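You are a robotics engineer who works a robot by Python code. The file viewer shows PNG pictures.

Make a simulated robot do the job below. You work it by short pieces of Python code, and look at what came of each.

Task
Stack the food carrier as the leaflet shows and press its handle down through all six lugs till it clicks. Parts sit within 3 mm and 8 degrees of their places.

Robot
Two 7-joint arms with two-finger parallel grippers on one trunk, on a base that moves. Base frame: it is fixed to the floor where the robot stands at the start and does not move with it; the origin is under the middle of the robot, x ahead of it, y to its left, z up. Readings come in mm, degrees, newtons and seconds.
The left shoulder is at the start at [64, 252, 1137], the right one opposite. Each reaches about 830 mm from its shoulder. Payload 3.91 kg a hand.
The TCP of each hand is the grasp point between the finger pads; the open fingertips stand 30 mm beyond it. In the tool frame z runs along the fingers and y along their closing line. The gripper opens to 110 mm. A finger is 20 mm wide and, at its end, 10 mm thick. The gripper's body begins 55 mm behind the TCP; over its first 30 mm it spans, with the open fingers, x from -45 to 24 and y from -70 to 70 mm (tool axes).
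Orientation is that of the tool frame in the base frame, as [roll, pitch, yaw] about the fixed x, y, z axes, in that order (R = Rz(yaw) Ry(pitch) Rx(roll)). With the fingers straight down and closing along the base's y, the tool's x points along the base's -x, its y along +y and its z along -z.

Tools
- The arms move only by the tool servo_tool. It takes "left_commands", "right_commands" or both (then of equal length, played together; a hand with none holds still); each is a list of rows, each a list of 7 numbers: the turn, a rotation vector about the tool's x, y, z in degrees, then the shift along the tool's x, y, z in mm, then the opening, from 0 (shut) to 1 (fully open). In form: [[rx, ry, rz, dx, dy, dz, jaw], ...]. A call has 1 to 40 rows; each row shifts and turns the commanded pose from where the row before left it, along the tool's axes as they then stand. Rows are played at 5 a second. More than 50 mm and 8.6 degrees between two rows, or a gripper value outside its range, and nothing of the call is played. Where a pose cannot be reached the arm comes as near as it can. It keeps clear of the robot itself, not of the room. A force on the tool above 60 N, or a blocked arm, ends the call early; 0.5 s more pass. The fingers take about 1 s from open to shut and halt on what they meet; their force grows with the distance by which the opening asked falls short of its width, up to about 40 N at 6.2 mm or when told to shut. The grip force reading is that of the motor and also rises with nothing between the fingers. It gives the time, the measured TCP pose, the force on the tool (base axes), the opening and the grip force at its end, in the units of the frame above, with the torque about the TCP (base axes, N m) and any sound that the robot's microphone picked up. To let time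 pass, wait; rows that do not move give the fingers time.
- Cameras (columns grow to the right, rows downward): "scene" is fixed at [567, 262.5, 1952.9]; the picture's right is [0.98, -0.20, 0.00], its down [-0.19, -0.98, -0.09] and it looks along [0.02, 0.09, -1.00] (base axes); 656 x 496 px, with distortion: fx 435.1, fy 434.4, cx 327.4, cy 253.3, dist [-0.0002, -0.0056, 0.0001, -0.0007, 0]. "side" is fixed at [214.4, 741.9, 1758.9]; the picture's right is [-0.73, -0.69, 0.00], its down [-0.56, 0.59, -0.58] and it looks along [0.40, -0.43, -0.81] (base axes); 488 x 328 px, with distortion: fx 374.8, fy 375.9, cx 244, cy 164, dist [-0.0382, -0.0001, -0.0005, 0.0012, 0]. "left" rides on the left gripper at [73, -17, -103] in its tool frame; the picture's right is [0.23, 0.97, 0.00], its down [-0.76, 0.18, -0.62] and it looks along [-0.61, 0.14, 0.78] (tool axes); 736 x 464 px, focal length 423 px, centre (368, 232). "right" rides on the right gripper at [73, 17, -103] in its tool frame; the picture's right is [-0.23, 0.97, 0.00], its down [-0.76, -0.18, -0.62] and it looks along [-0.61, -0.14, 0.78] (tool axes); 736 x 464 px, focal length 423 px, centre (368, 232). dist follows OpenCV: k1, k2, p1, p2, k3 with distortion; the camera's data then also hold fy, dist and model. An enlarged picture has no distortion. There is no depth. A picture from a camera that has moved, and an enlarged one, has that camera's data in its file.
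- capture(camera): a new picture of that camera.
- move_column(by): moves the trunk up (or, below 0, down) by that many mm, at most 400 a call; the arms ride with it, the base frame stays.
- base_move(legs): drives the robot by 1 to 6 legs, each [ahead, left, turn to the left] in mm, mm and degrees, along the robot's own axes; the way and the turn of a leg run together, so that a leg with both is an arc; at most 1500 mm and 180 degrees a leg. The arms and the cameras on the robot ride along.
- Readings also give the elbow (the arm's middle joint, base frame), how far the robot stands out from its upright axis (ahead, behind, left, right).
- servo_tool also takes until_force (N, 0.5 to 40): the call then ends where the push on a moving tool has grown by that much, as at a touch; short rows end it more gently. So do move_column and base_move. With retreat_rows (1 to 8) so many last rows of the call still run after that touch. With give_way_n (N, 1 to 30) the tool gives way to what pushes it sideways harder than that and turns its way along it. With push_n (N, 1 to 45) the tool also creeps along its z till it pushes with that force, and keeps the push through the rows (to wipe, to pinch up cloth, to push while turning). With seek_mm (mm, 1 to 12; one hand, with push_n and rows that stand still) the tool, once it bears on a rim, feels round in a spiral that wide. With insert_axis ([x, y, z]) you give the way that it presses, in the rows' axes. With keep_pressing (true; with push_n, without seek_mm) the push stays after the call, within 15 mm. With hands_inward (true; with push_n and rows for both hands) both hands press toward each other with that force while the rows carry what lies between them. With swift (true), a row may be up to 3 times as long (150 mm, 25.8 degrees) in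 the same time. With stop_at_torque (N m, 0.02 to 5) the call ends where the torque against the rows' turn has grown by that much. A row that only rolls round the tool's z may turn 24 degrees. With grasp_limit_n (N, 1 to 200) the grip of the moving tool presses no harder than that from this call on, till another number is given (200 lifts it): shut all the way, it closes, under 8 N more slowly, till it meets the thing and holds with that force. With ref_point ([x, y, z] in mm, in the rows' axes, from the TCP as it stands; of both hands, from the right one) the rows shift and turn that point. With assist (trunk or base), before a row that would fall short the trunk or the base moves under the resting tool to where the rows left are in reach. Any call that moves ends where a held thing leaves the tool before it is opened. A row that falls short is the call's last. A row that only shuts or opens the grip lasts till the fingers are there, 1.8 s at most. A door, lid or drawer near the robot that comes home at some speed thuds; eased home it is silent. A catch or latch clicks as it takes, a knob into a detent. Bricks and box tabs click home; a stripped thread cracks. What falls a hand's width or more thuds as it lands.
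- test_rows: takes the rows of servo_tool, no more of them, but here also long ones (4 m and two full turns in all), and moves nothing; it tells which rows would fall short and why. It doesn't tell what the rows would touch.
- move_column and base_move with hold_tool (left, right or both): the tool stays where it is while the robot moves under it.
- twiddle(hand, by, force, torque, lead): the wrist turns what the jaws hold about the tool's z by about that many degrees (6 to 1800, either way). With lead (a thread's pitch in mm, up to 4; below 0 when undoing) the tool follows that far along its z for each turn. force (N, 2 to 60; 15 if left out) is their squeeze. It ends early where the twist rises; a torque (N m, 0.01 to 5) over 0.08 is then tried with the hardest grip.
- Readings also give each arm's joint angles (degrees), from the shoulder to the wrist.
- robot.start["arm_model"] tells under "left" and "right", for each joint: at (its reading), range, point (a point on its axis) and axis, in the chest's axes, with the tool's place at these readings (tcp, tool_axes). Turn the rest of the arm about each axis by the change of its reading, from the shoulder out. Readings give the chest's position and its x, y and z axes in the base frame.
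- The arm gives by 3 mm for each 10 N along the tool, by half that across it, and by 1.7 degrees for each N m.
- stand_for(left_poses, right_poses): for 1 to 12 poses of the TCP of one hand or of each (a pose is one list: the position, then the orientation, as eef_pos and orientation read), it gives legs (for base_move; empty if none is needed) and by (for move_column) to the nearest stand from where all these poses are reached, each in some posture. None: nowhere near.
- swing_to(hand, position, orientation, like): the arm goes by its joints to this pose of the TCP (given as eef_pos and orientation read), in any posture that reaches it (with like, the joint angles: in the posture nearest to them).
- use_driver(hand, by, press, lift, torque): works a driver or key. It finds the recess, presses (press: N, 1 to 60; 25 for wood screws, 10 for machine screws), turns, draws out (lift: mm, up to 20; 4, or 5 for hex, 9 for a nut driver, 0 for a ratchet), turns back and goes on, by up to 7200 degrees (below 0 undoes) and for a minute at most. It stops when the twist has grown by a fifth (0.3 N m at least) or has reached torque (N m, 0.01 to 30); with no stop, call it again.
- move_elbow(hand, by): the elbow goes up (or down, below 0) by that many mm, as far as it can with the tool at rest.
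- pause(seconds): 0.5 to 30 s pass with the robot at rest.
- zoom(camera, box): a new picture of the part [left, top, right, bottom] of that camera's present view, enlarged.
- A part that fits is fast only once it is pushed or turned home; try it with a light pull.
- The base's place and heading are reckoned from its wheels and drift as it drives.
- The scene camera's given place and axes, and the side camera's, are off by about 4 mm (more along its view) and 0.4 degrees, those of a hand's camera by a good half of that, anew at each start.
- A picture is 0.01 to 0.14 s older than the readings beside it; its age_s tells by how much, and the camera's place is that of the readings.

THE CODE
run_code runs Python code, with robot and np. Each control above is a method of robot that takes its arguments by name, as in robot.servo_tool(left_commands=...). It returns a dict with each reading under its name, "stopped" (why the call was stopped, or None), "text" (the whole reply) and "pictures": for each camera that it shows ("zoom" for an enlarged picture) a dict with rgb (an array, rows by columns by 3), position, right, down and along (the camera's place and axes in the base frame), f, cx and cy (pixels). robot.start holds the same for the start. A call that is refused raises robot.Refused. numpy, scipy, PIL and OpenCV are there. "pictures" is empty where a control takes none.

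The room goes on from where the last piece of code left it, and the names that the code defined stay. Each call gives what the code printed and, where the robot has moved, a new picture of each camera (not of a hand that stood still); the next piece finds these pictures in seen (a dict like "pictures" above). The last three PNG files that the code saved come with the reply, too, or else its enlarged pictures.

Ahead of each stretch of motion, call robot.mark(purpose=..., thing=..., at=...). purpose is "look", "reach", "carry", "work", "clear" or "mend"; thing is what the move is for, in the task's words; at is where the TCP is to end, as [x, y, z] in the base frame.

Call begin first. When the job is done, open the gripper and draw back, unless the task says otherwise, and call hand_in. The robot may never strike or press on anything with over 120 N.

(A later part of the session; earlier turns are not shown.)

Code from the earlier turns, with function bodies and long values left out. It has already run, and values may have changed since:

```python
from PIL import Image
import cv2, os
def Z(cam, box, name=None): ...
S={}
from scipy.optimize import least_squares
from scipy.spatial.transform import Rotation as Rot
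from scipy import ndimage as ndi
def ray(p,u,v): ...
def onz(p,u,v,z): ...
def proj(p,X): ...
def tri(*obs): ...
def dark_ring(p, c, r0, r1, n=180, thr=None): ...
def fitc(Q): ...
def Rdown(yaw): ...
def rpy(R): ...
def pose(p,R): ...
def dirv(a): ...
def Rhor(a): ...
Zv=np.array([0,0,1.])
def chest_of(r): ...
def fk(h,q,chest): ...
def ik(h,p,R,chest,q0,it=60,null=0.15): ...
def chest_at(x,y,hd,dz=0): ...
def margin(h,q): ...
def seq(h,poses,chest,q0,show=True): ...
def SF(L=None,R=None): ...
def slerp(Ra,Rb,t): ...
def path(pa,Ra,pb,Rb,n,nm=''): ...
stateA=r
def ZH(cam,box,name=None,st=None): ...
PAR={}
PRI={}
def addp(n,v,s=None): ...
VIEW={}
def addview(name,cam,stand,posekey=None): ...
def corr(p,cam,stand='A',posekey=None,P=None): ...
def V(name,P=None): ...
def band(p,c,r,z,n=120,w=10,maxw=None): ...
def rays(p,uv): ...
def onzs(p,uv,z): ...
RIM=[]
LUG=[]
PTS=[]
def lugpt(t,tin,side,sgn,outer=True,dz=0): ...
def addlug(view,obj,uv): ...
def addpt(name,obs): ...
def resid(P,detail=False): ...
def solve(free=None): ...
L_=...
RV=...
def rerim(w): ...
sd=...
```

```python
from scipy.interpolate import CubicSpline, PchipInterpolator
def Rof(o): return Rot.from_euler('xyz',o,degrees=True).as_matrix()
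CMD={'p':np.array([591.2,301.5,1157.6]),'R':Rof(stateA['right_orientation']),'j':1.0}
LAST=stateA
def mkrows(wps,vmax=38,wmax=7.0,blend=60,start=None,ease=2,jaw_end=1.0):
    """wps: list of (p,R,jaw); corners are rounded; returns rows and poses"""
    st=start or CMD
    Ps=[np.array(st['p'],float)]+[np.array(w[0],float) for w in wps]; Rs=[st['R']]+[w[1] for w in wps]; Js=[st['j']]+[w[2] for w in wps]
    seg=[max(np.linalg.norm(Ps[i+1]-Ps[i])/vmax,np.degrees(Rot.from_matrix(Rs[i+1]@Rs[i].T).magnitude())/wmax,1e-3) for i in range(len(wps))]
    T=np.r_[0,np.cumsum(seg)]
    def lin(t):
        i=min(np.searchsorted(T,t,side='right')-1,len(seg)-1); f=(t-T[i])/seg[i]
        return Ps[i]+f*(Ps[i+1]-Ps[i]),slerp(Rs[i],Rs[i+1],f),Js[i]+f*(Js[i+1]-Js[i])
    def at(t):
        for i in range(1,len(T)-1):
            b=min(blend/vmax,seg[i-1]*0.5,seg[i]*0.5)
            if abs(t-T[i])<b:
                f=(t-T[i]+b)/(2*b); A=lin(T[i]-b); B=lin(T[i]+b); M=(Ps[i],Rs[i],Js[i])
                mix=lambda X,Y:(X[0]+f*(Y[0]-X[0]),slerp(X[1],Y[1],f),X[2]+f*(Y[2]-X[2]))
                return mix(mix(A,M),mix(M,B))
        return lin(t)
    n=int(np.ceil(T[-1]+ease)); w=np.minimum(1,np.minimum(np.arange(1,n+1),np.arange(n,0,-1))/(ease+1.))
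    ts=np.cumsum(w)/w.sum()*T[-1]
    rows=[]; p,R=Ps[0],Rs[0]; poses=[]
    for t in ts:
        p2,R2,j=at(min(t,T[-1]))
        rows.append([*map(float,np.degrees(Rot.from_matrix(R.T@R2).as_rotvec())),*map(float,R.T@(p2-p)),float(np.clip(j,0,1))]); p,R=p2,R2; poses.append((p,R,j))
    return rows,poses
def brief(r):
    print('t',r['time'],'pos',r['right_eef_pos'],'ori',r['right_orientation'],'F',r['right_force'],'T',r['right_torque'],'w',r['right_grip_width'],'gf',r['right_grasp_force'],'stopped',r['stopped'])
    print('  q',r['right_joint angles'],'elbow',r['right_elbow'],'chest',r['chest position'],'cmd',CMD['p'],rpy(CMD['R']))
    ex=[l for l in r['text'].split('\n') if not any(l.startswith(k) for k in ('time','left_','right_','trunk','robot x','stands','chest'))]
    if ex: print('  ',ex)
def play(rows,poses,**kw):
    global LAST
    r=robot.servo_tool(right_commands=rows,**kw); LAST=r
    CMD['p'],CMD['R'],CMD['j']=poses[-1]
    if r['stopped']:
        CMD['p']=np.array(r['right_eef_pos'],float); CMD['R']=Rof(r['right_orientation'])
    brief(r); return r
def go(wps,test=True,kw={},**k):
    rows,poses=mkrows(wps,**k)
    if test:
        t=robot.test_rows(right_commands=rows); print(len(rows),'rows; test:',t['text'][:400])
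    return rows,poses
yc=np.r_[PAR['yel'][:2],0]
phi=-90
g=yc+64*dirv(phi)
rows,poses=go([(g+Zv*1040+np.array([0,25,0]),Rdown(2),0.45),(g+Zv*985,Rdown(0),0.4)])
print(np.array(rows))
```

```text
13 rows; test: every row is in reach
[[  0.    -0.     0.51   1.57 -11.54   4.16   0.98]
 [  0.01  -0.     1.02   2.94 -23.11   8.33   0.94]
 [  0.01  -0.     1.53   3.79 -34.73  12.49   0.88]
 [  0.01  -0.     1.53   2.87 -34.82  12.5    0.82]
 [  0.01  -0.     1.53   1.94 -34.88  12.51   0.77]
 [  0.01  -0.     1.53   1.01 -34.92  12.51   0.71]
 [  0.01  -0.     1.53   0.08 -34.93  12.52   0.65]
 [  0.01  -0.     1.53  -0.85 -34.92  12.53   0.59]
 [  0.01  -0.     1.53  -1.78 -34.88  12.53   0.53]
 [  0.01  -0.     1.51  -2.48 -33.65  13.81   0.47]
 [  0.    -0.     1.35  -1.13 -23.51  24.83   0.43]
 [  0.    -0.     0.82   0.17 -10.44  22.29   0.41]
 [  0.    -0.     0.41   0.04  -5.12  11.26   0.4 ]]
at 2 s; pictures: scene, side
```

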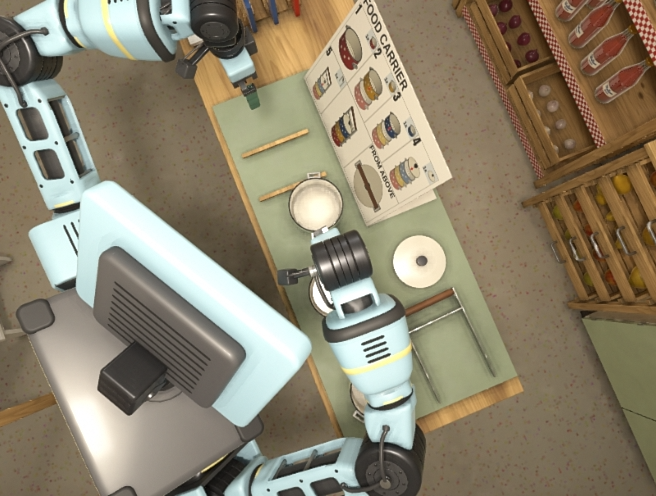

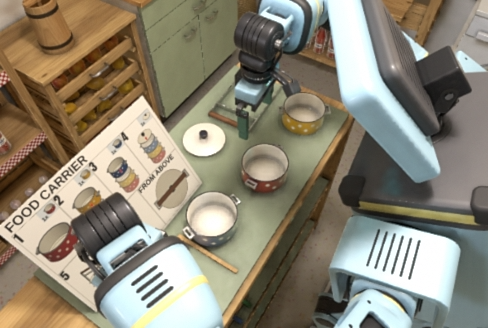

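```python
robot.mark(purpose='reach',thing='yellow tin',at=[float(g[0]),float(g[1]),925])
r=play(rows,poses)
print(r['pictures'].keys())
p=r['pictures']['right']; print(p['position'], fk('right',r['right_joint angles'],chest_of(r))[0])
S['Ry3']=Z('right',[250,0,736,306],'z1.png')
print(S['Ry3']['position'])
```

```text
t 5.2 pos [639.3, -45.4, 986.7] ori [-179.7, 0.2, -180.0] F [0.0, -0.1, -0.3] T [0.0, 0.0, -0.01] w 44.5 gf 0.1 stopped None
  q [119.9, 74.6, -86.4, 129.7, -85.2, 94.9, -108.4] elbow [513.7, -326.3, 1150.1] chest [225.7, 178.2, 1148.5] cmd [639.79 -47.14 985.  ] [180.   0. 180.]
   ["right joints allow a turn about the tool's z of: [280.0, -60.0]"]
dict_keys([])
Traceback (most recent call last):
  File "code23", line 5, in <module>
    p=r['pictures']['right']; print(p['position'], fk('right',r['right_joint angles'],chest_of(r))[0])
      ~~~~~~~~~~~~~^^^^^^^^^
KeyError: 'right'
at 5 s; pictures: scene, right, side
```

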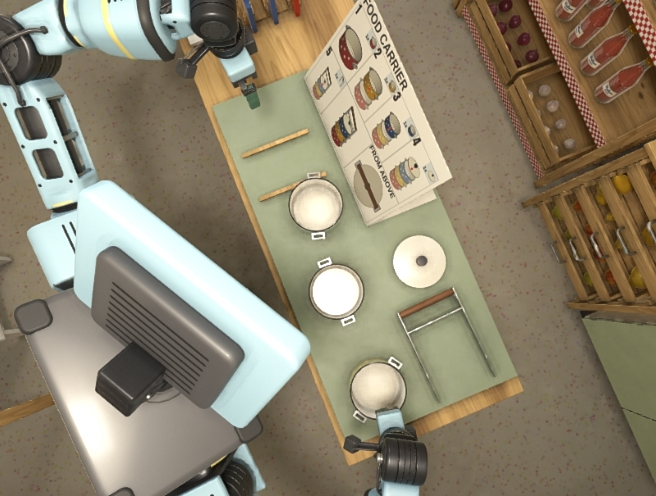

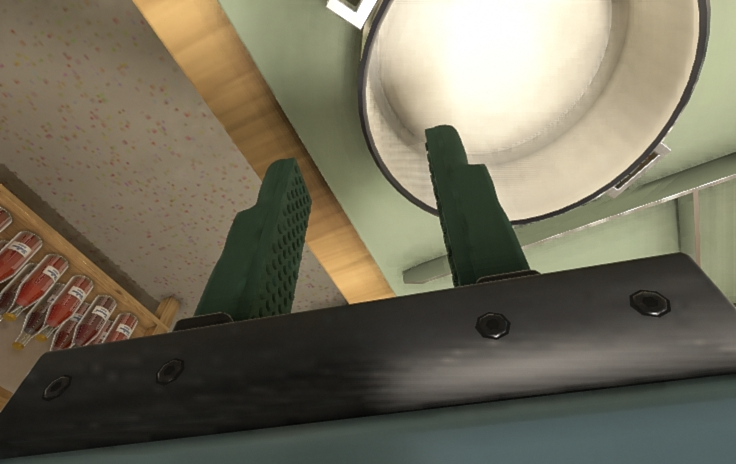

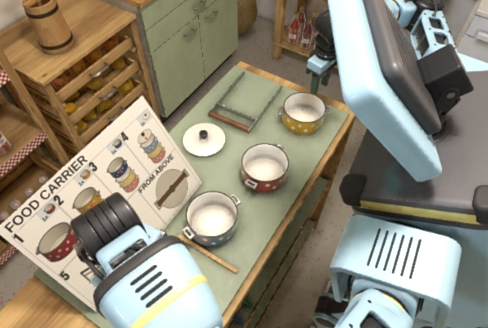

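```python
print(fk('right',r['right_joint angles'],chest_of(r))[0])
S['Ry3']=Z('right',[310,0,736,268],'z1.png')
def tcp_from_cam(p):
    Rc=np.c_[p['right'],p['down'],p['along']]
    return Rc
print(S['Ry3']['position'], seen['right']['position'])
addview('Ry3','right','A','pR2'); RV.append(('Ry3','yel'))
S['s_h1']=Z('side',[275,45,361,135],'z2.png')
S['c_h1']=Z('scene',[325,375,435,458],'z3.png')
for w in (12,5):
    rerim(w); sd=solve()
for k in ['scene','side','right','st0','red','yel','blue','tin','pR1','pR2','knob','matc']: print(k,PAR[k],sd[k])
print([l for l in resid(PAR,True) if l[1]=='Ry3'])
```

```text
[639.1 -46.3 986.3]
[ 565.7  -28.4 1090.1] [ 565.7  -28.4 1090.1]
scene [-1.55 -1.76  7.6  -0.32  0.12 -0.12] [2.92 2.19 2.46 0.1  0.17 0.15]
side [ 0.9   1.28 -0.41  0.13  0.11  0.13] [2.21 1.92 2.47 0.07 0.1  0.13]
right [-0.52 -0.88 -1.79  0.02 -0.32  0.01] [1.57 1.59 2.04 0.1  0.1  0.11]
st0 [ 0.02 -2.17  0.25] [0.99 1.46 0.15]
red [587.72 256.91 101.26] [1.87 1.57 0.16]
yel [638.63  15.79  45.12] [2.01 1.84 0.2 ]
blue [579.16 468.15  83.36] [1.93 1.59 0.16]
tin [ 63.76 926.11 914.68  80.94  15.58  65.91] [0.18 2.16 2.18 0.24 0.09 0.3 ]
pR1 [-0.1   0.11 -0.49 -0.01  0.01  0.02] [0.66 0.6  0.61 0.06 0.06 0.07]
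pR2 [ 0.58 -0.62  0.62  0.02 -0.01 -0.02] [0.72 0.63 0.68 0.07 0.07 0.07]
knob [804.75 290.17 902.09] [2.36 1.8  2.54]
matc [983.55 -29.05 864.54] [3.11 2.55 3.34]
[('rim', 'Ry3', 'yel', np.float64(0.11360710237906035))]
at 5 s; pictures: z1.png, z2.png, z3.png
```

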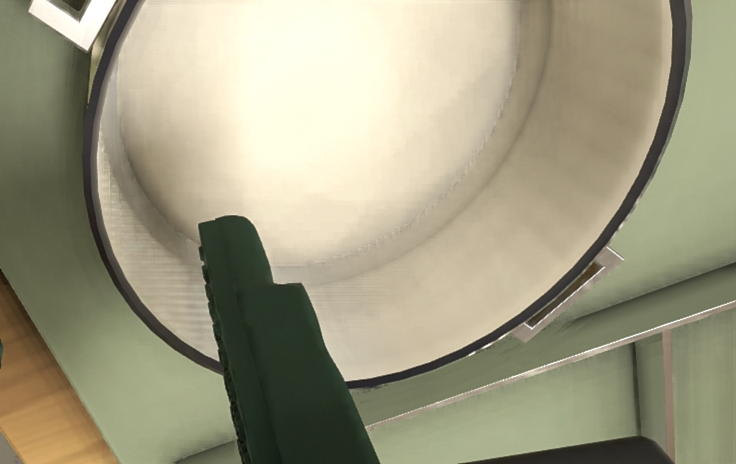

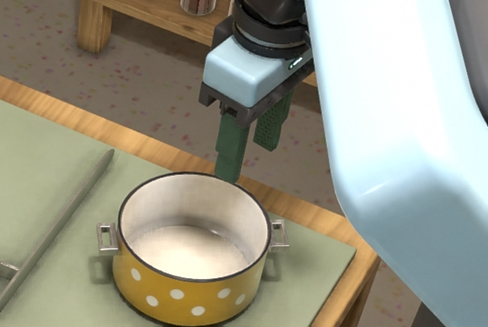

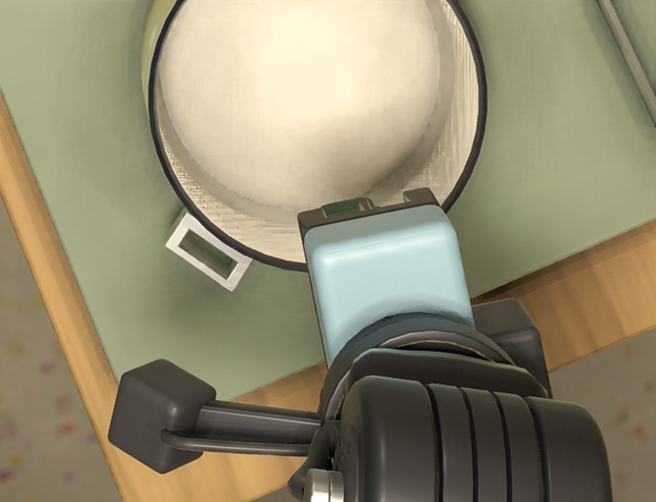

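```python
yc=np.r_[PAR['yel'][:2],0]
g=yc+63.4*dirv(-90)+np.array([0.4,-0.7,0])
robot.mark(purpose='reach',thing='yellow tin',at=[float(g[0]),float(g[1]),921])
rows,poses=mkrows([(g+Zv*920,Rdown(0),0.25)],vmax=20)
rows+= [[0,0,0,0,0,0,0.0]]*2; poses+=[(poses[-1][0],poses[-1][1],0.0)]*2
r=play(rows,poses)
S['g1_r']=Z('right',[250,0,736,306],'z1.png')
S['g1_s']=Z('side',[262,85,348,143],'z2.png')
S['g1_c']=Z('scene',[323,348,433,431],'z3.png')
print(fk('right',r['right_joint angles'],chest_of(r))[0],S['g1_r']['position'])
```

```text
t 7.5 pos [639.6, -47.5, 921.2] ori [179.9, 0.0, 180.0] F [0.2, -0.2, -0.3] T [0.04, -0.01, 0.01] w 2.7 gf 40.8 stopped None
  q [118.8, 75.2, -96.4, 129.9, -92.7, 86.1, -109.0] elbow [511.7, -327.6, 1133.8] chest [227.3, 178.5, 1141.8] cmd [639.03 -48.31 920.  ] [180.   0. 180.]
   ["right joints allow a turn about the tool's z of: [280.0, -60.0]"]
[640.32 -48.02 920.44] [ 566.   -30.4 1022.7]
at 8 s; pictures: scene, right, side, z1.png, z2.png, z3.png
```

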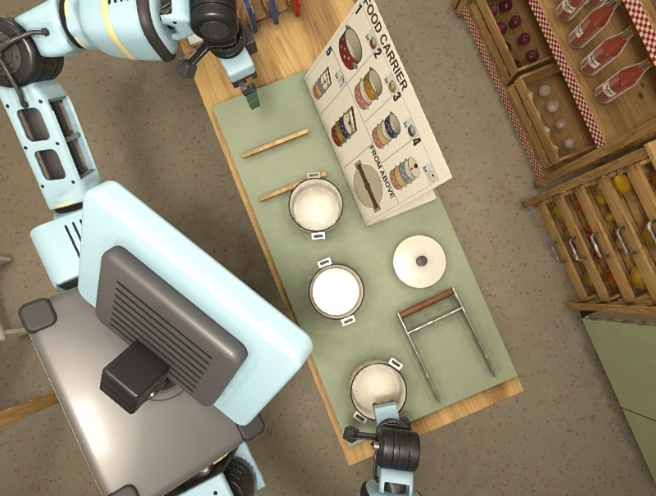

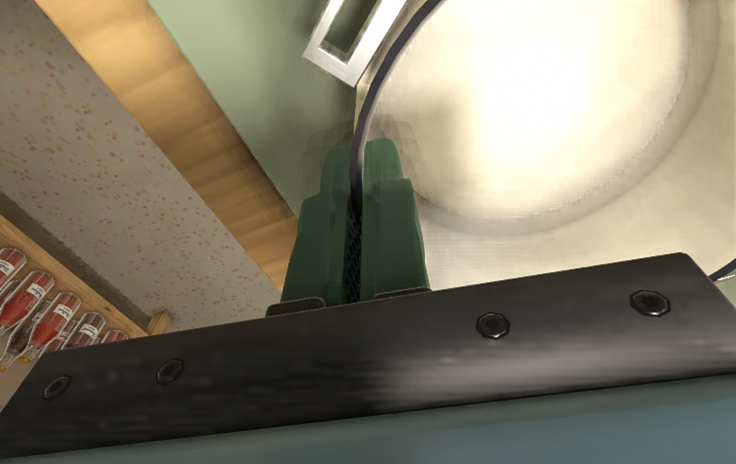

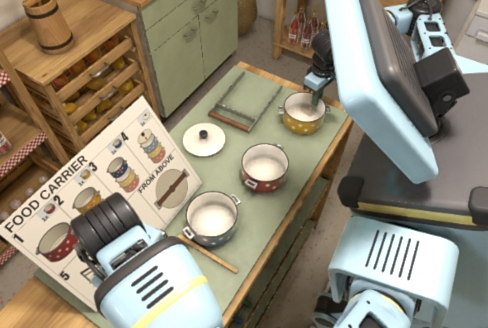

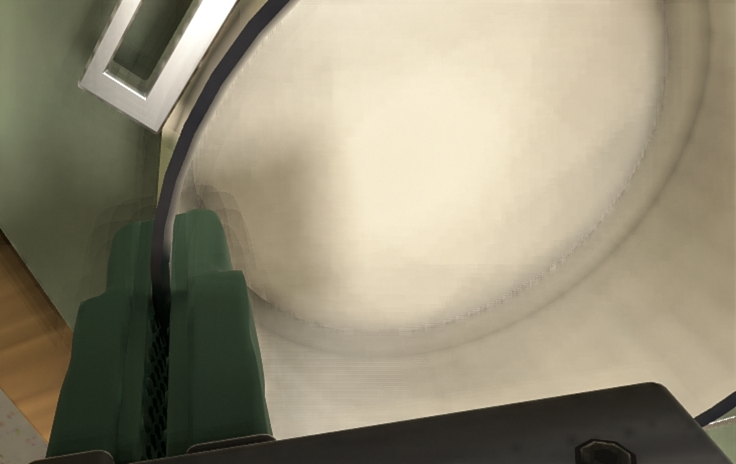

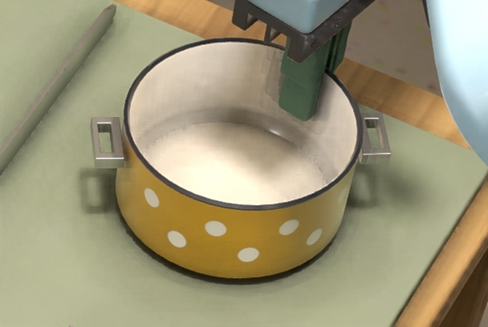

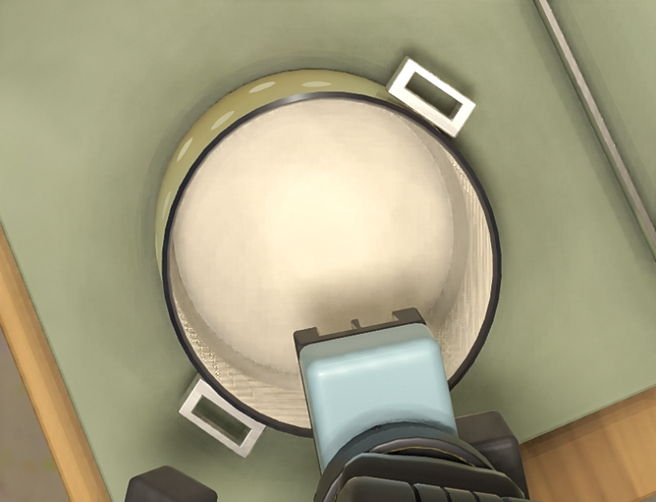

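```python
addview('g1_r','right','A','pR3'); addview('g1_s','side','st0'); addview('g1_c','scene','st0')
addp('yel_g',PAR['yel']+np.array([0.5,-2,0]))
RV+= [('g1_r','yel_g'),('g1_s','yel_g'),('g1_c','yel_g')]
print([addlug('g1_c','yel_g',uv) for uv in [(180,410),(246,457),(475,104),(409,58)]])
print([addlug('g1_s','yel_g',uv) for uv in [(91,118),(94,159),(382,113),(391,153)]])
print([addlug('g1_r','yel_g',uv) for uv in [(78,84),(156,131)]])
GRIP=[('yel_g',np.array([639.7,-47.7]),'pR3','g1_r')]
_resid0=resid
def resid(P,detail=False):
    o=_resid0(P,detail)
    if detail: return o
    ex=[]
    for obj,tcp,pk,v in GRIP:
        p=S[v]; d=np.c_[p['right'],p['down'],p['along']]@P[pk][:3]
        ex.append((np.linalg.norm(tcp+d[:2]-P[obj][:2])-63.4)/0.5)
    return np.r_[o,ex]
GRIP[0]=('yel_g',(S['g1_r']['position']-Rdown(0)@np.array([73,17,-103]))[:2],'pR3','g1_r')
print(GRIP)
for w in (12,5):
    rerim(w); sd=solve()
for k in ['scene','side','right','st0','red','yel','yel_g','blue','tin','pR1','pR2','pR3','knob','matc']: print(k,PAR[k],sd[k])
print([l for l in resid(PAR,True) if l[1][:2]=='g1'])
```

```text
[np.float64(1.1), np.float64(0.6), np.float64(1.1), np.float64(0.2)]
[np.float64(0.8), np.float64(1.1), np.float64(1.6), np.float64(1.1)]
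[np.float64(17.6), np.float64(17.3)]
[('yel_g', array([639. , -47.4]), 'pR3', 'g1_r')]
scene [-2.49 -2.71  7.67 -0.26  0.16 -0.15] [2.79 1.85 2.26 0.09 0.16 0.14]
side [-0.21  2.16 -1.39  0.1   0.08  0.1 ] [2.12 1.71 2.28 0.06 0.1  0.12]
right [ 1.72 -0.88 -2.15  0.05 -0.32  0.02] [0.65 1.55 1.99 0.09 0.09 0.11]
st0 [-0.84 -1.62  0.18] [0.92 1.4  0.14]
red [587.18 259.09 101.23] [1.75 0.74 0.15]
yel [637.96  17.91  45.07] [1.86 0.74 0.19]
yel_g [638.2   15.77  44.81] [1.86 0.74 0.18]
blue [578.74 470.4   83.33] [1.81 1.01 0.15]
tin [ 63.79 925.85 914.38  80.94  15.55  65.88] [0.14 2.03 2.05 0.19 0.08 0.23]
pR1 [-0.15 -0.16 -0.18 -0.01 -0.    0.04] [0.63 0.57 0.58 0.06 0.06 0.06]
pR2 [ 0.26 -1.44  0.55  0.04 -0.02 -0.02] [0.55 0.51 0.54 0.07 0.07 0.07]
pR3 [ 0.2   1.25 -0.33 -0.02  0.03 -0.01] [0.55 0.53 0.58 0.07 0.07 0.07]
knob [804.4  292.23 901.61] [2.16 0.99 2.41]
matc [983.2  -27.32 863.85] [2.83 1.57 3.15]
[('rim', 'g1_r', 'yel_g', np.float64(0.07144952053247408)), ('rim', 'g1_s', 'yel_g', np.float64(0.07774040365827255)), ('rim', 'g1_c', 'yel_g', np.float64(0.10967439923766849)), ('lug', 'g1_c', 'yel_g', array([-1.79,  0.66])), ('lug', 'g1_c', 'yel_g', array([-0.97,  0.2 ])), ('lug', 'g1_c', 'yel_g', array([0.61, 0.17])), ('lug', 'g1_c', 'yel_g', array([0.24, 0.65])), ('lug', 'g1_s', 'yel_g', array([-0.01, -0.06])), ('lug', 'g1_s', 'yel_g', array([ 1.43, -0.15])), ('lug', 'g1_s', 'yel_g', array([-0.59, -0.22])), ('lug', 'g1_s', 'yel_g', array([-0.59,  0.53])), ('lug', 'g1_r', 'yel_g', array([-1.07, -0.13])), ('lug', 'g1_r', 'yel_g', array([-0.82,  0.92]))]
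at 8 s; pictures: none, as the robot has not moved
```

```python
def Rz(a): return Rot.from_euler('z',a,degrees=True).as_matrix()
def moved(c0,c1,da,dz,f=1.0,fa=None,base=None):
    base=base or CMD; fa=f if fa is None else fa
    c0=np.r_[c0[:2],0]; c1=np.r_[c1[:2],0]; Q=Rz(da*fa)
    return (c0+f*(c1-c0)+Q@(base['p']-c0)+Zv*dz, Q@base['R'], 0.0)
G1=dict(CMD)
da=PAR['red'][2]-PAR['yel_g'][2]
wps=[moved(PAR['yel_g'],PAR['red'],da,60,0.03),moved(PAR['yel_g'],PAR['red'],da,100,0.4),moved(PAR['yel_g'],PAR['red'],da,92,0.9),moved(PAR['yel_g'],PAR['red'],da,76)]
rows,poses=go(wps,vmax=28,wmax=5,blend=40)
robot.mark(purpose='carry',thing='yellow tin onto the red tin',at=[float(wps[-1][0][0]),float(wps[-1][0][1]),980])
r=play(rows,poses)
S['h1_r']=Z('right',[200,0,686,306],'z1.png')
S['h1_s']=Z('side',[215,112,325,196],'z2.png')
S['h1_c']=Z('scene',[281,250,391,333],'z3.png')
```

```text
16 rows; test: every row is in reach
t 11.2 pos [642.5, 224.7, 996.4] ori [-179.7, 0.1, -123.6] F [-0.6, -0.3, -2.5] T [-0.16, -0.09, 0.0] w 2.7 gf 40.3 stopped None
  q [122.9, 25.5, -88.0, 105.3, -84.0, 93.1, -140.1] elbow [645.8, -82.2, 1164.7] chest [227.3, 178.4, 1141.9] cmd [641.03 224.34 996.  ] [-180.      0.   -123.58]
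   ["right joints allow a turn about the tool's z of: [340.0, -30.0]"]
at 11 s; pictures: scene, right, side, z1.png, z2.png, z3.png
```

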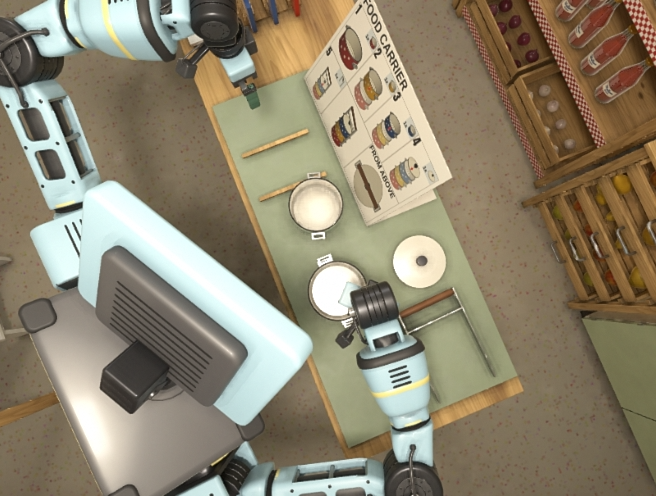

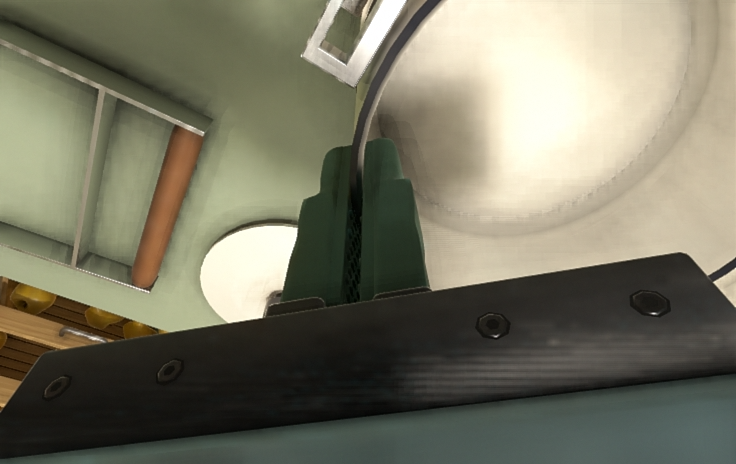

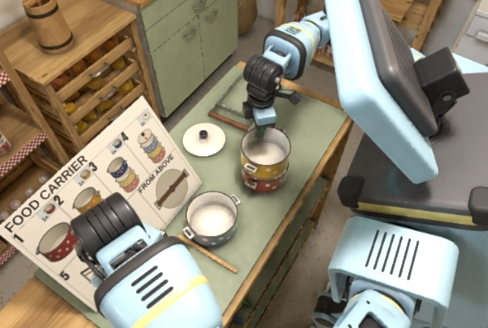

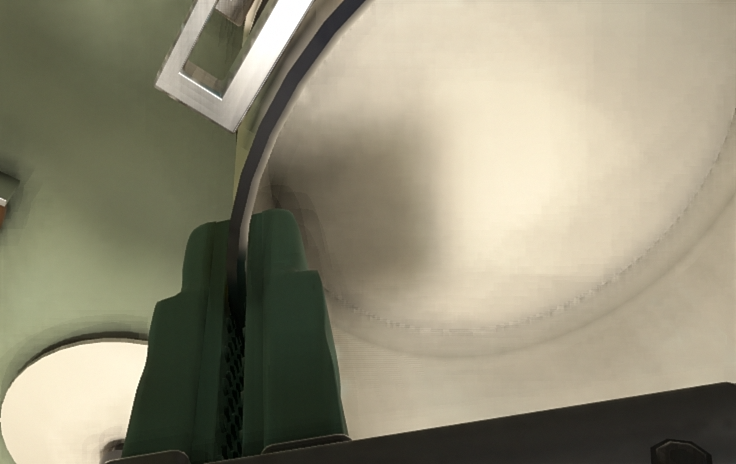

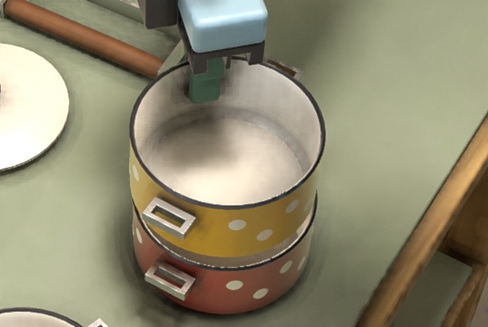

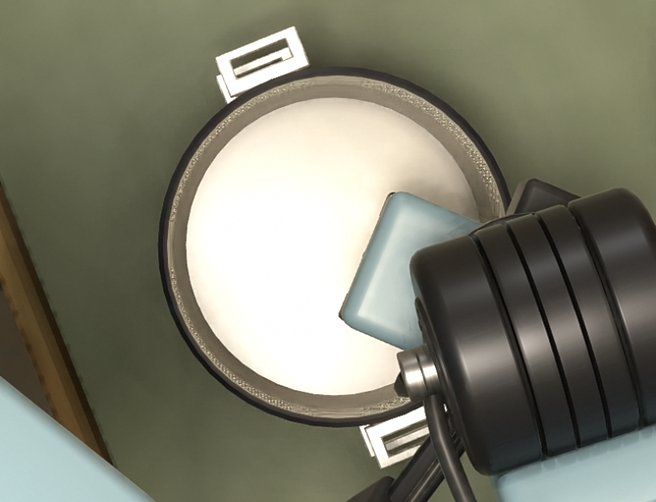

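```python
def tinR(x): return Rot.from_rotvec(np.radians([x[4],x[5],0])).as_matrix()@Rz(x[3])
def circle_res(p,uv,c,R,r):
    d=rays(p,uv); n=R[:,2]; Q=p['position']+d*(((c-p['position'])@n)/(d@n))[:,None]
    return np.linalg.norm(Q-c,axis=1)-r
def fit_tin(views,x0,lugs=[],tilt=1.0,show=None):
    """x: x,y,z(rim),yaw,tiltx,tilty ; views: corrected pictures"""
    x=np.r_[x0,0,0].astype(float); T=PAR['tin']
    def LP(x,s,g,o): return x[:3]+tinR(x)@np.array([s*(T[3] if o else T[5]),s*g*T[4],T[2]-T[1]])
    keys=[(s,g,o) for s in(1,-1) for g in(1,-1) for o in(True,False)]
    LL=[(p,np.array(uv,float),min(keys,key=lambda k:np.linalg.norm(proj(p,LP(x,*k))[0]-uv))) for p,uv in lugs]
    for w in (9,4):
        B=[(p,band(p,x[:2],T[0],x[2],w=w)) for p in views]
        def f(x):
            return np.concatenate([circle_res(p,uv,x[:3],tinR(x),T[0])/0.3 for p,uv in B]+[(proj(p,LP(x,*k))[0]-uv)/0.7 for p,uv,k in LL]+[x[4:]/tilt,[(x[3]-x0[3])/5]])
        x=least_squares(f,x,loss='soft_l1').x
    print('n',[len(uv) for p,uv in B],'rms',[round(float(np.median(abs(circle_res(p,uv,x[:3],tinR(x),T[0])))),2) for p,uv in B],'lug',[np.round(proj(p,LP(x,*k))[0]-uv,1).tolist() for p,uv,k in LL])
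    return x
pc=corr(S['h1_c'],'scene'); ps=corr(S['h1_s'],'side')
x=fit_tin([pc,ps],[587.2,259.1,1002,101.2],[(pc,(217,57)),(pc,(294,26)),(pc,(382,468)),(ps,(142,214)),(ps,(184,235))])
print(x,'red',PAR['red'])
print('foot centre',x[:3]-63*tinR(x)[:,2])
```

```text
n [95, 102] rms [0.17, 0.16] lug [[-1.7, 1.0], [-0.7, 0.7], [-1.8, 0.0], [-0.4, -1.6], [-1.4, -1.2]]
[588.3  260.58 999.31 100.99   0.09  -0.43] red [587.18 259.09 101.23]
foot centre [588.78 260.69 936.32]
at 11 s; pictures: none, as the robot has not moved
```

```python
c=np.array([588.5,260.6]); tgt=PAR['red'][:2]
w1=moved(c,tgt,0.2,-6); w2=moved(c,tgt,0.2,-21)
rows,poses=mkrows([w1,w2],vmax=3,blend=1,ease=0)
print(len(rows))
r=play(rows,poses,until_force=3.5)
S['p1_s']=Z('side',[215,112,325,196],'z2.png')
S['p1_c']=Z('scene',[281,250,391,333],'z3.png')
pc=corr(S['p1_c'],'scene'); ps=corr(S['p1_s'],'side')
x=fit_tin([pc,ps],[587.2,259.1,r['right_eef_pos'][2]+3,101.2]); print(x)
```

```text
8
t 13.5 pos [642.0, 223.5, 980.2] ori [-179.8, 0.0, -123.7] F [-0.2, 0.4, -1.7] T [-0.05, -0.06, -0.02] w 2.4 gf 39.7 stopped stopped in row 8 (right hand): the force on the tool changed by as much as was asked; the commanded pose now lies on the row's line, as far along as the tool got
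  q [121.3, 25.8, -88.8, 106.1, -85.6, 91.9, -139.7] elbow [646.0, -85.0, 1159.0] chest [227.3, 178.5, 1141.9] cmd [642.  223.5 980.2] [-179.8    0.  -123.7]
   ["right joints allow a turn about the tool's z of: [310.0, -30.0]", "stopped in row 8 (right hand): the force on the tool changed by as much as was asked; the commanded pose now lies on the row's line, as far along as the tool got"]
n [99, 104] rms [0.14, 0.14] lug []
[587.29 259.18 983.87 101.2   -0.    -0.16]
at 13 s; pictures: scene, right, side, z2.png, z3.png
```

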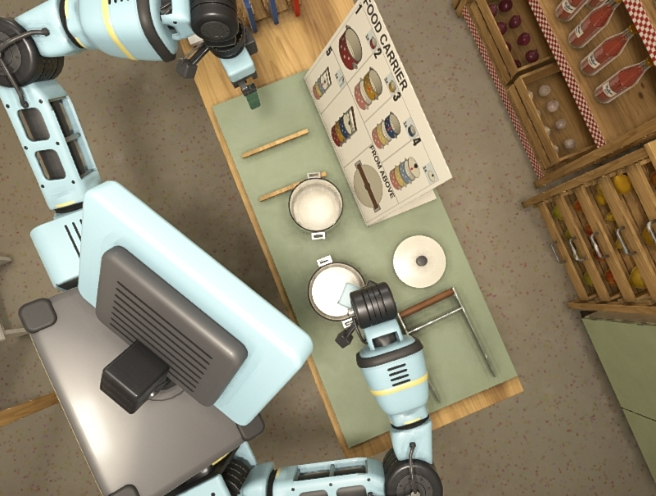

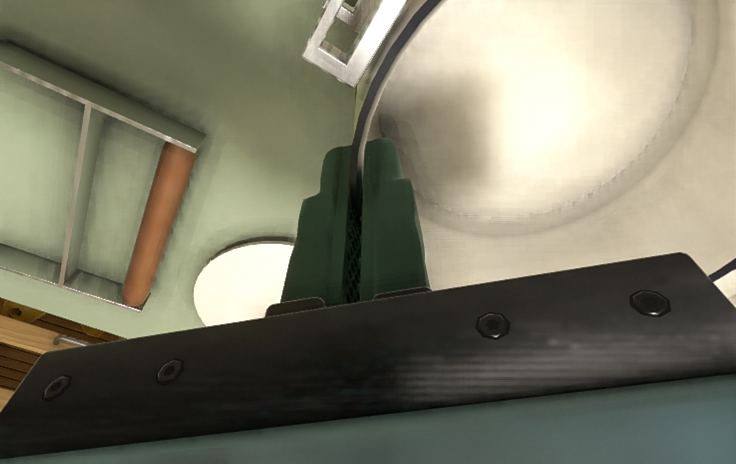

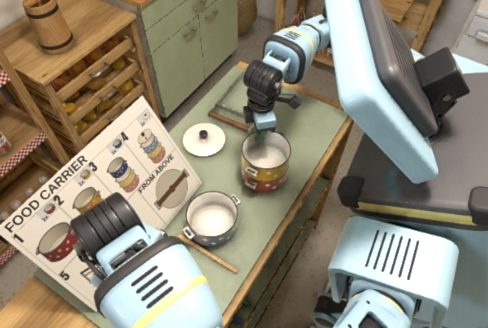

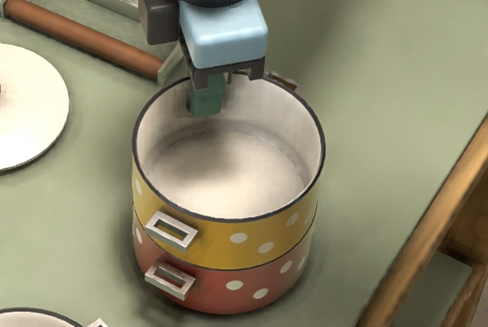

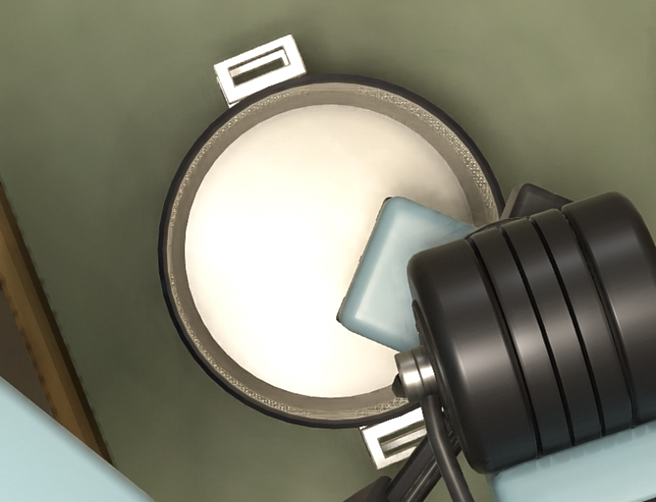

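```python
x=fit_tin([pc,ps],[587.2,259.1,984,101.2],[(pc,(213,66)),(pc,(291,34)),(pc,(377,469)),(ps,(147,226)),(ps,(187,248))]); print(x)
def est(r,pic=None):
    R=Rof(r['right_orientation']); L=[np.array(r['right_eef_pos']),fk('right',r['right_joint angles'],chest_of(r))[0]]
    if pic is not None: L.append(pic['position']-R@np.array([73,17,-103]))
    print('est',L); return np.mean(L,0)
CMD['p']=est(r,seen['right']); CMD['R']=Rdown(56.6)
assert abs(x[3]-PAR['red'][2])<0.8
bc=np.r_[PAR['blue'][:2],0]; phi=PAR['blue'][2]-135
gb=bc+63.4*dirv(phi); Rb=Rdown(phi+90)
p0=CMD['p'].copy(); R0=CMD['R'].copy()
robot.mark(purpose='clear',thing='yellow tin',at=[float(p0[0]),float(p0[1]),1045])
r=play([[0,0,0,0,0,0,0.25]],[(p0,R0,0.25)])
robot.mark(purpose='reach',thing='blue tin',at=[float(gb[0]),float(gb[1]),920])
rows,poses=go([(p0+Zv*68,R0,0.3),(gb+Zv*1050,Rb,0.4),(gb+Zv*985,Rb,0.4)],vmax=32,blend=30)
r=play(rows,poses)
S['Rb3']=Z('right',[310,0,736,268],'z1.png')
S['y_s']=Z('side',[215,112,325,196],'z2.png')
S['y_c']=Z('scene',[261,163,371,246],'z3.png')
```

```text
n [99, 104] rms [0.15, 0.12] lug [[0.3, -0.2], [-1.2, 0.6], [0.3, -0.3], [-2.3, 0.1], [-1.7, -0.9]]
[587.29 259.18 983.85 101.25  -0.01  -0.15]
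est [array([642. , 223.5, 980.2]), array([641.72, 224.16, 978.88]), array([640.65, 225.1 , 978.16])]
t 14.0 pos [641.3, 223.5, 979.8] ori [-179.7, 0.0, -123.7] F [0.3, -0.8, -0.5] T [0.03, -0.03, 0.01] w 27.7 gf 0.0 stopped None
  q [121.3, 26.0, -88.8, 106.3, -85.6, 91.9, -139.7] elbow [644.6, -84.7, 1159.5] chest [227.2, 178.5, 1141.9] cmd [641.46 224.25 979.08] [ 180.     0.  -123.4]
   ["right joints allow a turn about the tool's z of: [310.0, -30.0]"]
13 rows; test: every row is in reach
t 17.2 pos [617.1, 420.2, 984.4] ori [179.8, 0.0, -141.6] F [-0.4, -0.8, -0.6] T [0.0, -0.01, 0.01] w 43.5 gf 0.1 stopped None
  q [123.8, -9.2, -90.6, 66.8, -83.4, 90.9, -126.1] elbow [599.3, 113.2, 1165.2] chest [228.0, 178.8, 1139.3] cmd [618.06 420.66 985.  ] [-180.      0.   -141.67]
   ["right joints allow a turn about the tool's z of: [300.0, -40.0]"]
at 17 s; pictures: scene, right, side, z1.png, z2.png, z3.png
```

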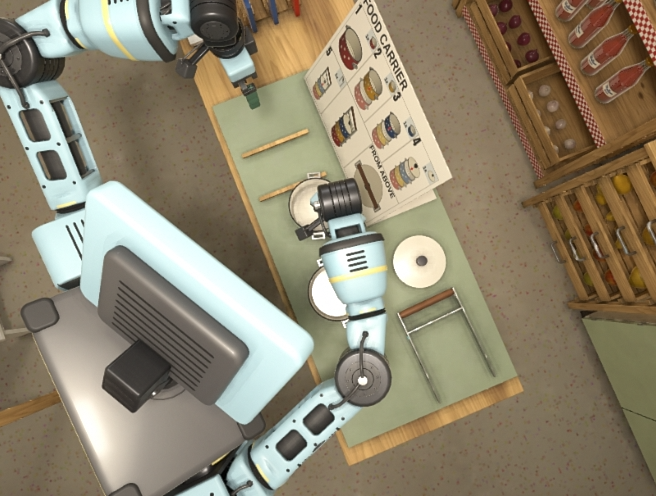

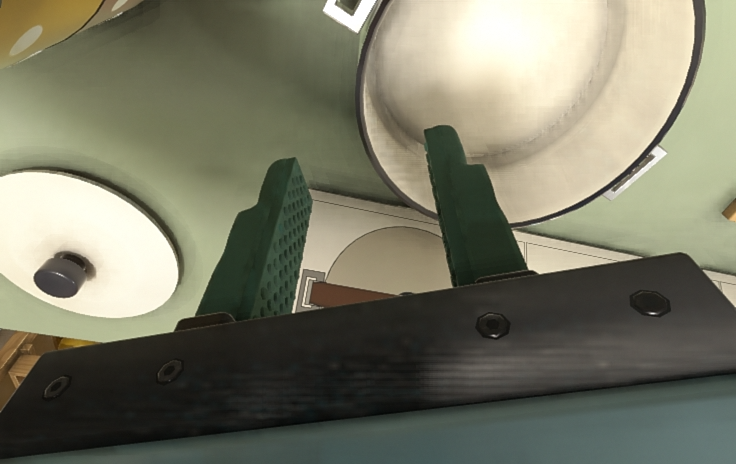

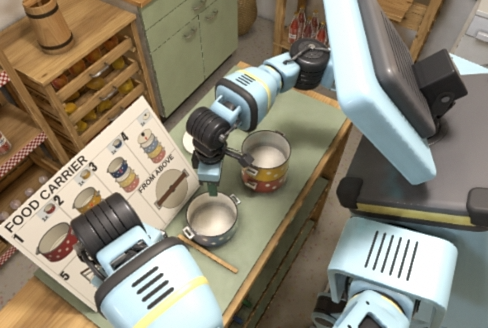

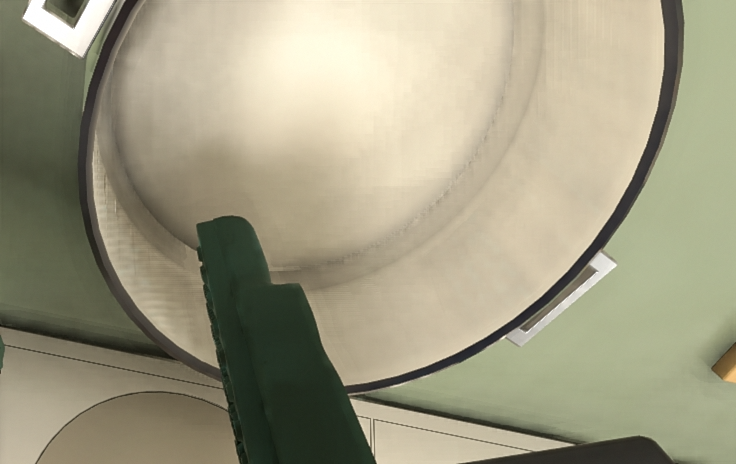

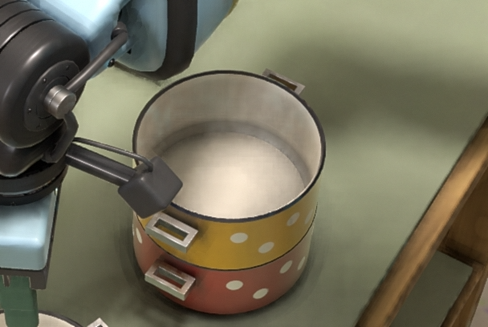

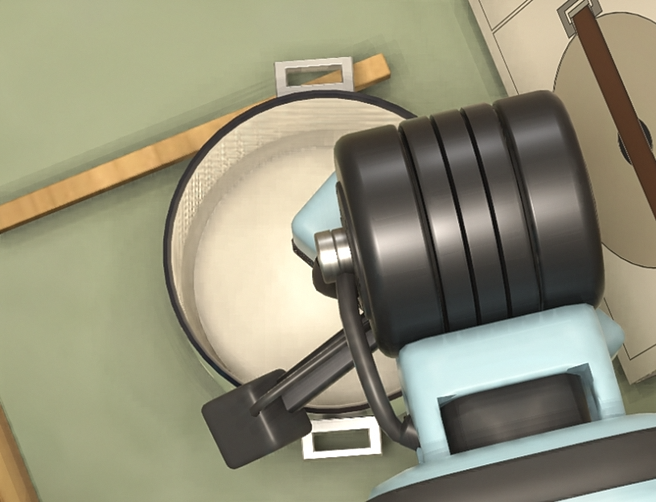

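```python
addview('Rb3','right','A','pR4'); RV.append(('Rb3','blue'))
print([addlug('Rb3','blue',uv) for uv in [(23,20),(83,57),(616,264),(521,346)]])
S['Rlid2']=Z('right',[0,160,270,330],'z1.png'); addview('Rlid2','right','A','pR4')
for w in (12,5):
    rerim(w); sd=solve()
for k in ['right','st0','red','blue','tin','pR4','knob']: print(k,PAR[k],sd[k])
p=S['Rb3']; now=p['position']+np.c_[p['right'],p['down'],p['along']]@PAR['pR4'][:3]-Rof(r['right_orientation'])@np.array([73,17,-103]); print(now,CMD['p'])
bc=np.r_[PAR['blue'][:2],0]; gb=bc+63.4*dirv(phi)
d=gb-now; d[2]=921-now[2]; print(d)
assert np.linalg.norm(d[:2])<4
rows,poses=mkrows([(CMD['p']+d,CMD['R'],0.25)],vmax=20)
rows+= [[0,0,0,0,0,0,0.0]]*2; poses+=[(poses[-1][0],poses[-1][1],0.0)]*2
r=play(rows,poses)
S['g2_s']=Z('side',[165,180,255,255],'z2.png')
S['g2_c']=Z('scene',[261,163,371,246],'z3.png')
```

```text
[np.float64(5.0), np.float64(2.7), np.float64(2.9), np.float64(0.7)]
right [ 1.8  -0.93 -2.26  0.06 -0.35  0.03] [0.58 1.42 1.86 0.09 0.09 0.1 ]
st0 [-0.87 -1.43  0.17] [0.9  1.32 0.14]
red [587.24 259.22 101.2 ] [1.44 0.71 0.13]
blue [578.89 470.6   83.32] [1.43 0.96 0.13]
tin [ 63.81 925.63 914.19  80.95  15.53  65.88] [0.14 2.01 2.03 0.19 0.07 0.21]
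pR4 [-0.03  0.06 -0.6   0.01 -0.01 -0.  ] [0.64 0.53 0.51 0.07 0.07 0.06]
knob [804.55 292.26 901.37] [1.93 0.98 2.39]
[617.66 421.44 984.95] [618.06 420.66 985.  ]
[  0.55  -0.57 -63.95]
t 19.6 pos [617.3, 418.3, 920.1] ori [-180.0, -0.1, -141.5] F [-0.1, 0.0, 0.3] T [-0.09, 0.09, 0.01] w 3.0 gf 40.1 stopped None
  q [117.9, -8.9, -94.8, 67.9, -87.5, 85.7, -125.6] elbow [604.0, 113.4, 1128.7] chest [228.0, 178.8, 1139.3] cmd [618.62 420.1  921.05] [-180.      0.   -141.67]
   ["right joints allow a turn about the tool's z of: [300.0, -40.0]"]
at 20 s; pictures: scene, right, side, z1.png, z2.png, z3.png
```

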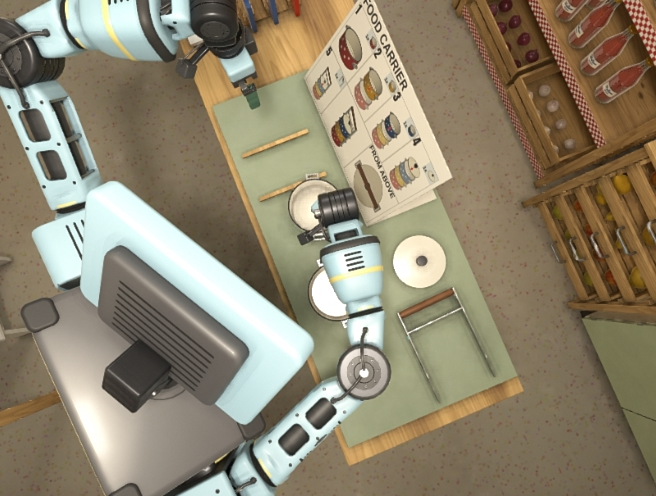

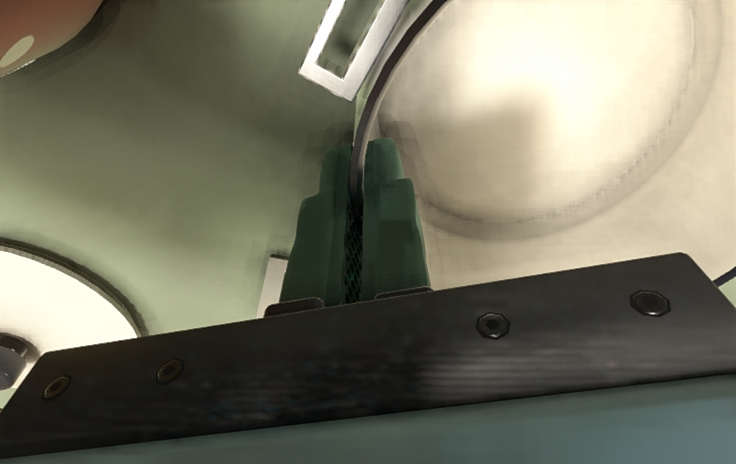

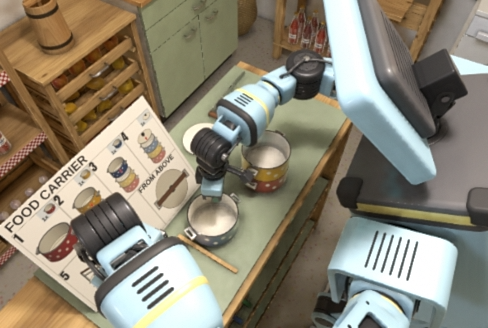

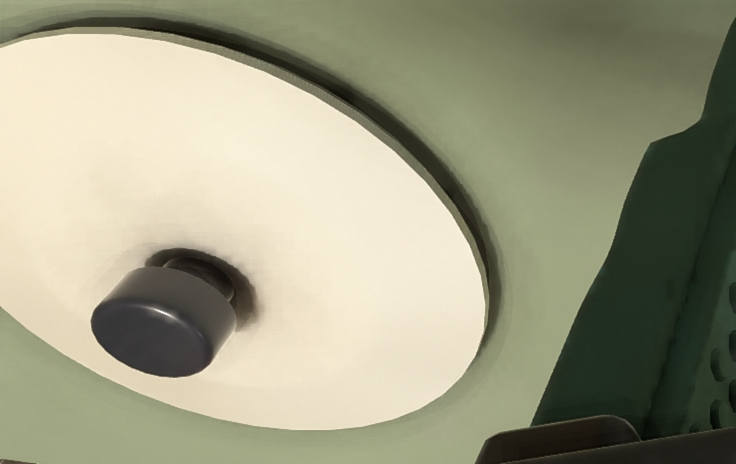

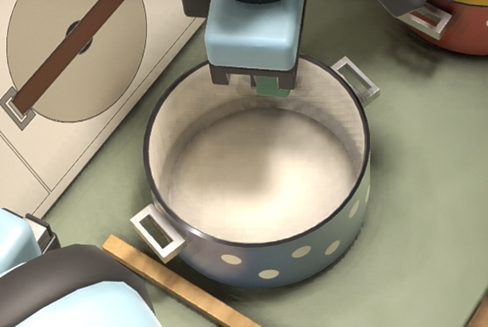

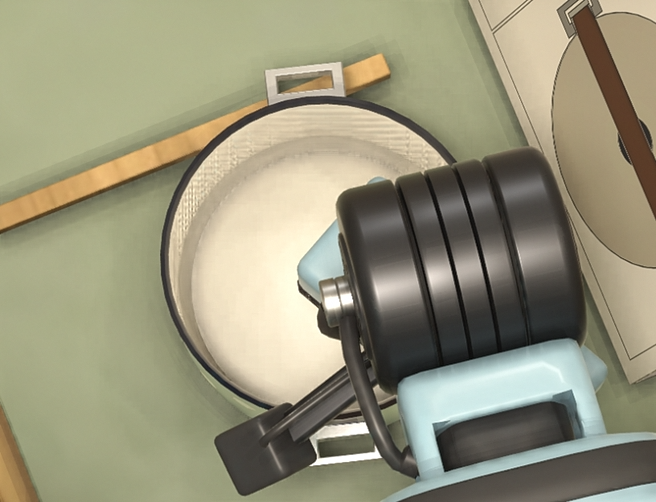

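```python
pc=corr(S['g2_c'],'scene'); ps=corr(S['g2_s'],'side')
xb=fit_tin([pc,ps],[577.5,468.3,925.7,85.3],[(pc,(265,69)),(pc,(342,62)),(ps,(130,222)),(ps,(162,258)),(ps,(380,90)),(ps,(346,56))]); print(xb)
tgt=np.array([587.27,259.2]); da=101.22-xb[3]
assert 13<da<19
wps=[moved(xb,tgt,da,120,0.0),moved(xb,tgt,da,160,0.25),moved(xb,tgt,da,152,0.92),moved(xb,tgt,da,134)]
rows,poses=go(wps,vmax=28,wmax=5,blend=30)
for p_,R_,_ in poses: print(p_,end=' ')
robot.mark(purpose='carry',thing='blue tin onto the yellow tin',at=[float(wps[-1][0][0]),float(wps[-1][0][1]),1037])
r=play(rows,poses)
S['h2_s']=Z('side',[212,100,332,192],'z2.png')
S['h2_c']=Z('scene',[281,250,391,333],'z3.png')
```

```text
n [92, 89] rms [0.08, 0.06] lug [[0.2, 1.0], [-0.5, 0.0], [-0.7, -3.1], [0.5, -1.3], [-0.4, -0.1], [-0.5, 0.9]]
[577.41 468.34 925.65  85.25   0.53   0.2 ]
15 rows; test: every row is in reach
[618.62 420.1  929.76] [618.62 420.1  947.18] [618.62 420.1  973.31] [618.62 420.1  999.44] [ 618.77  418.74 1024.91] [ 619.85  409.45 1046.57] [ 621.92  391.64 1064.07] [ 624.39  369.89 1075.64] [ 627.07  345.66 1079.39] [ 629.88  319.77 1077.93] [ 632.7   293.84 1076.35] [ 635.51  267.91 1074.77] [ 638.25  242.64 1071.83] [ 639.58  229.84 1061.62] [ 640.16  224.15 1055.05] t 23.0 pos [638.5, 221.6, 1058.9] ori [179.7, 0.6, -125.8] F [0.5, -1.1, 2.1] T [0.18, 0.02, -0.05] w 2.8 gf 39.9 stopped None
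  q [127.0, 25.5, -82.7, 103.9, -78.4, 98.4, -138.1] elbow [643.9, -83.8, 1194.7] chest [227.7, 179.1, 1143.9] cmd [ 640.16  224.15 1055.05] [ 180.     0.  -125.7]
   ["right joints allow a turn about the tool's z of: [330.0, -30.0]"]
at 23 s; pictures: scene, right, side, z2.png, z3.png
```

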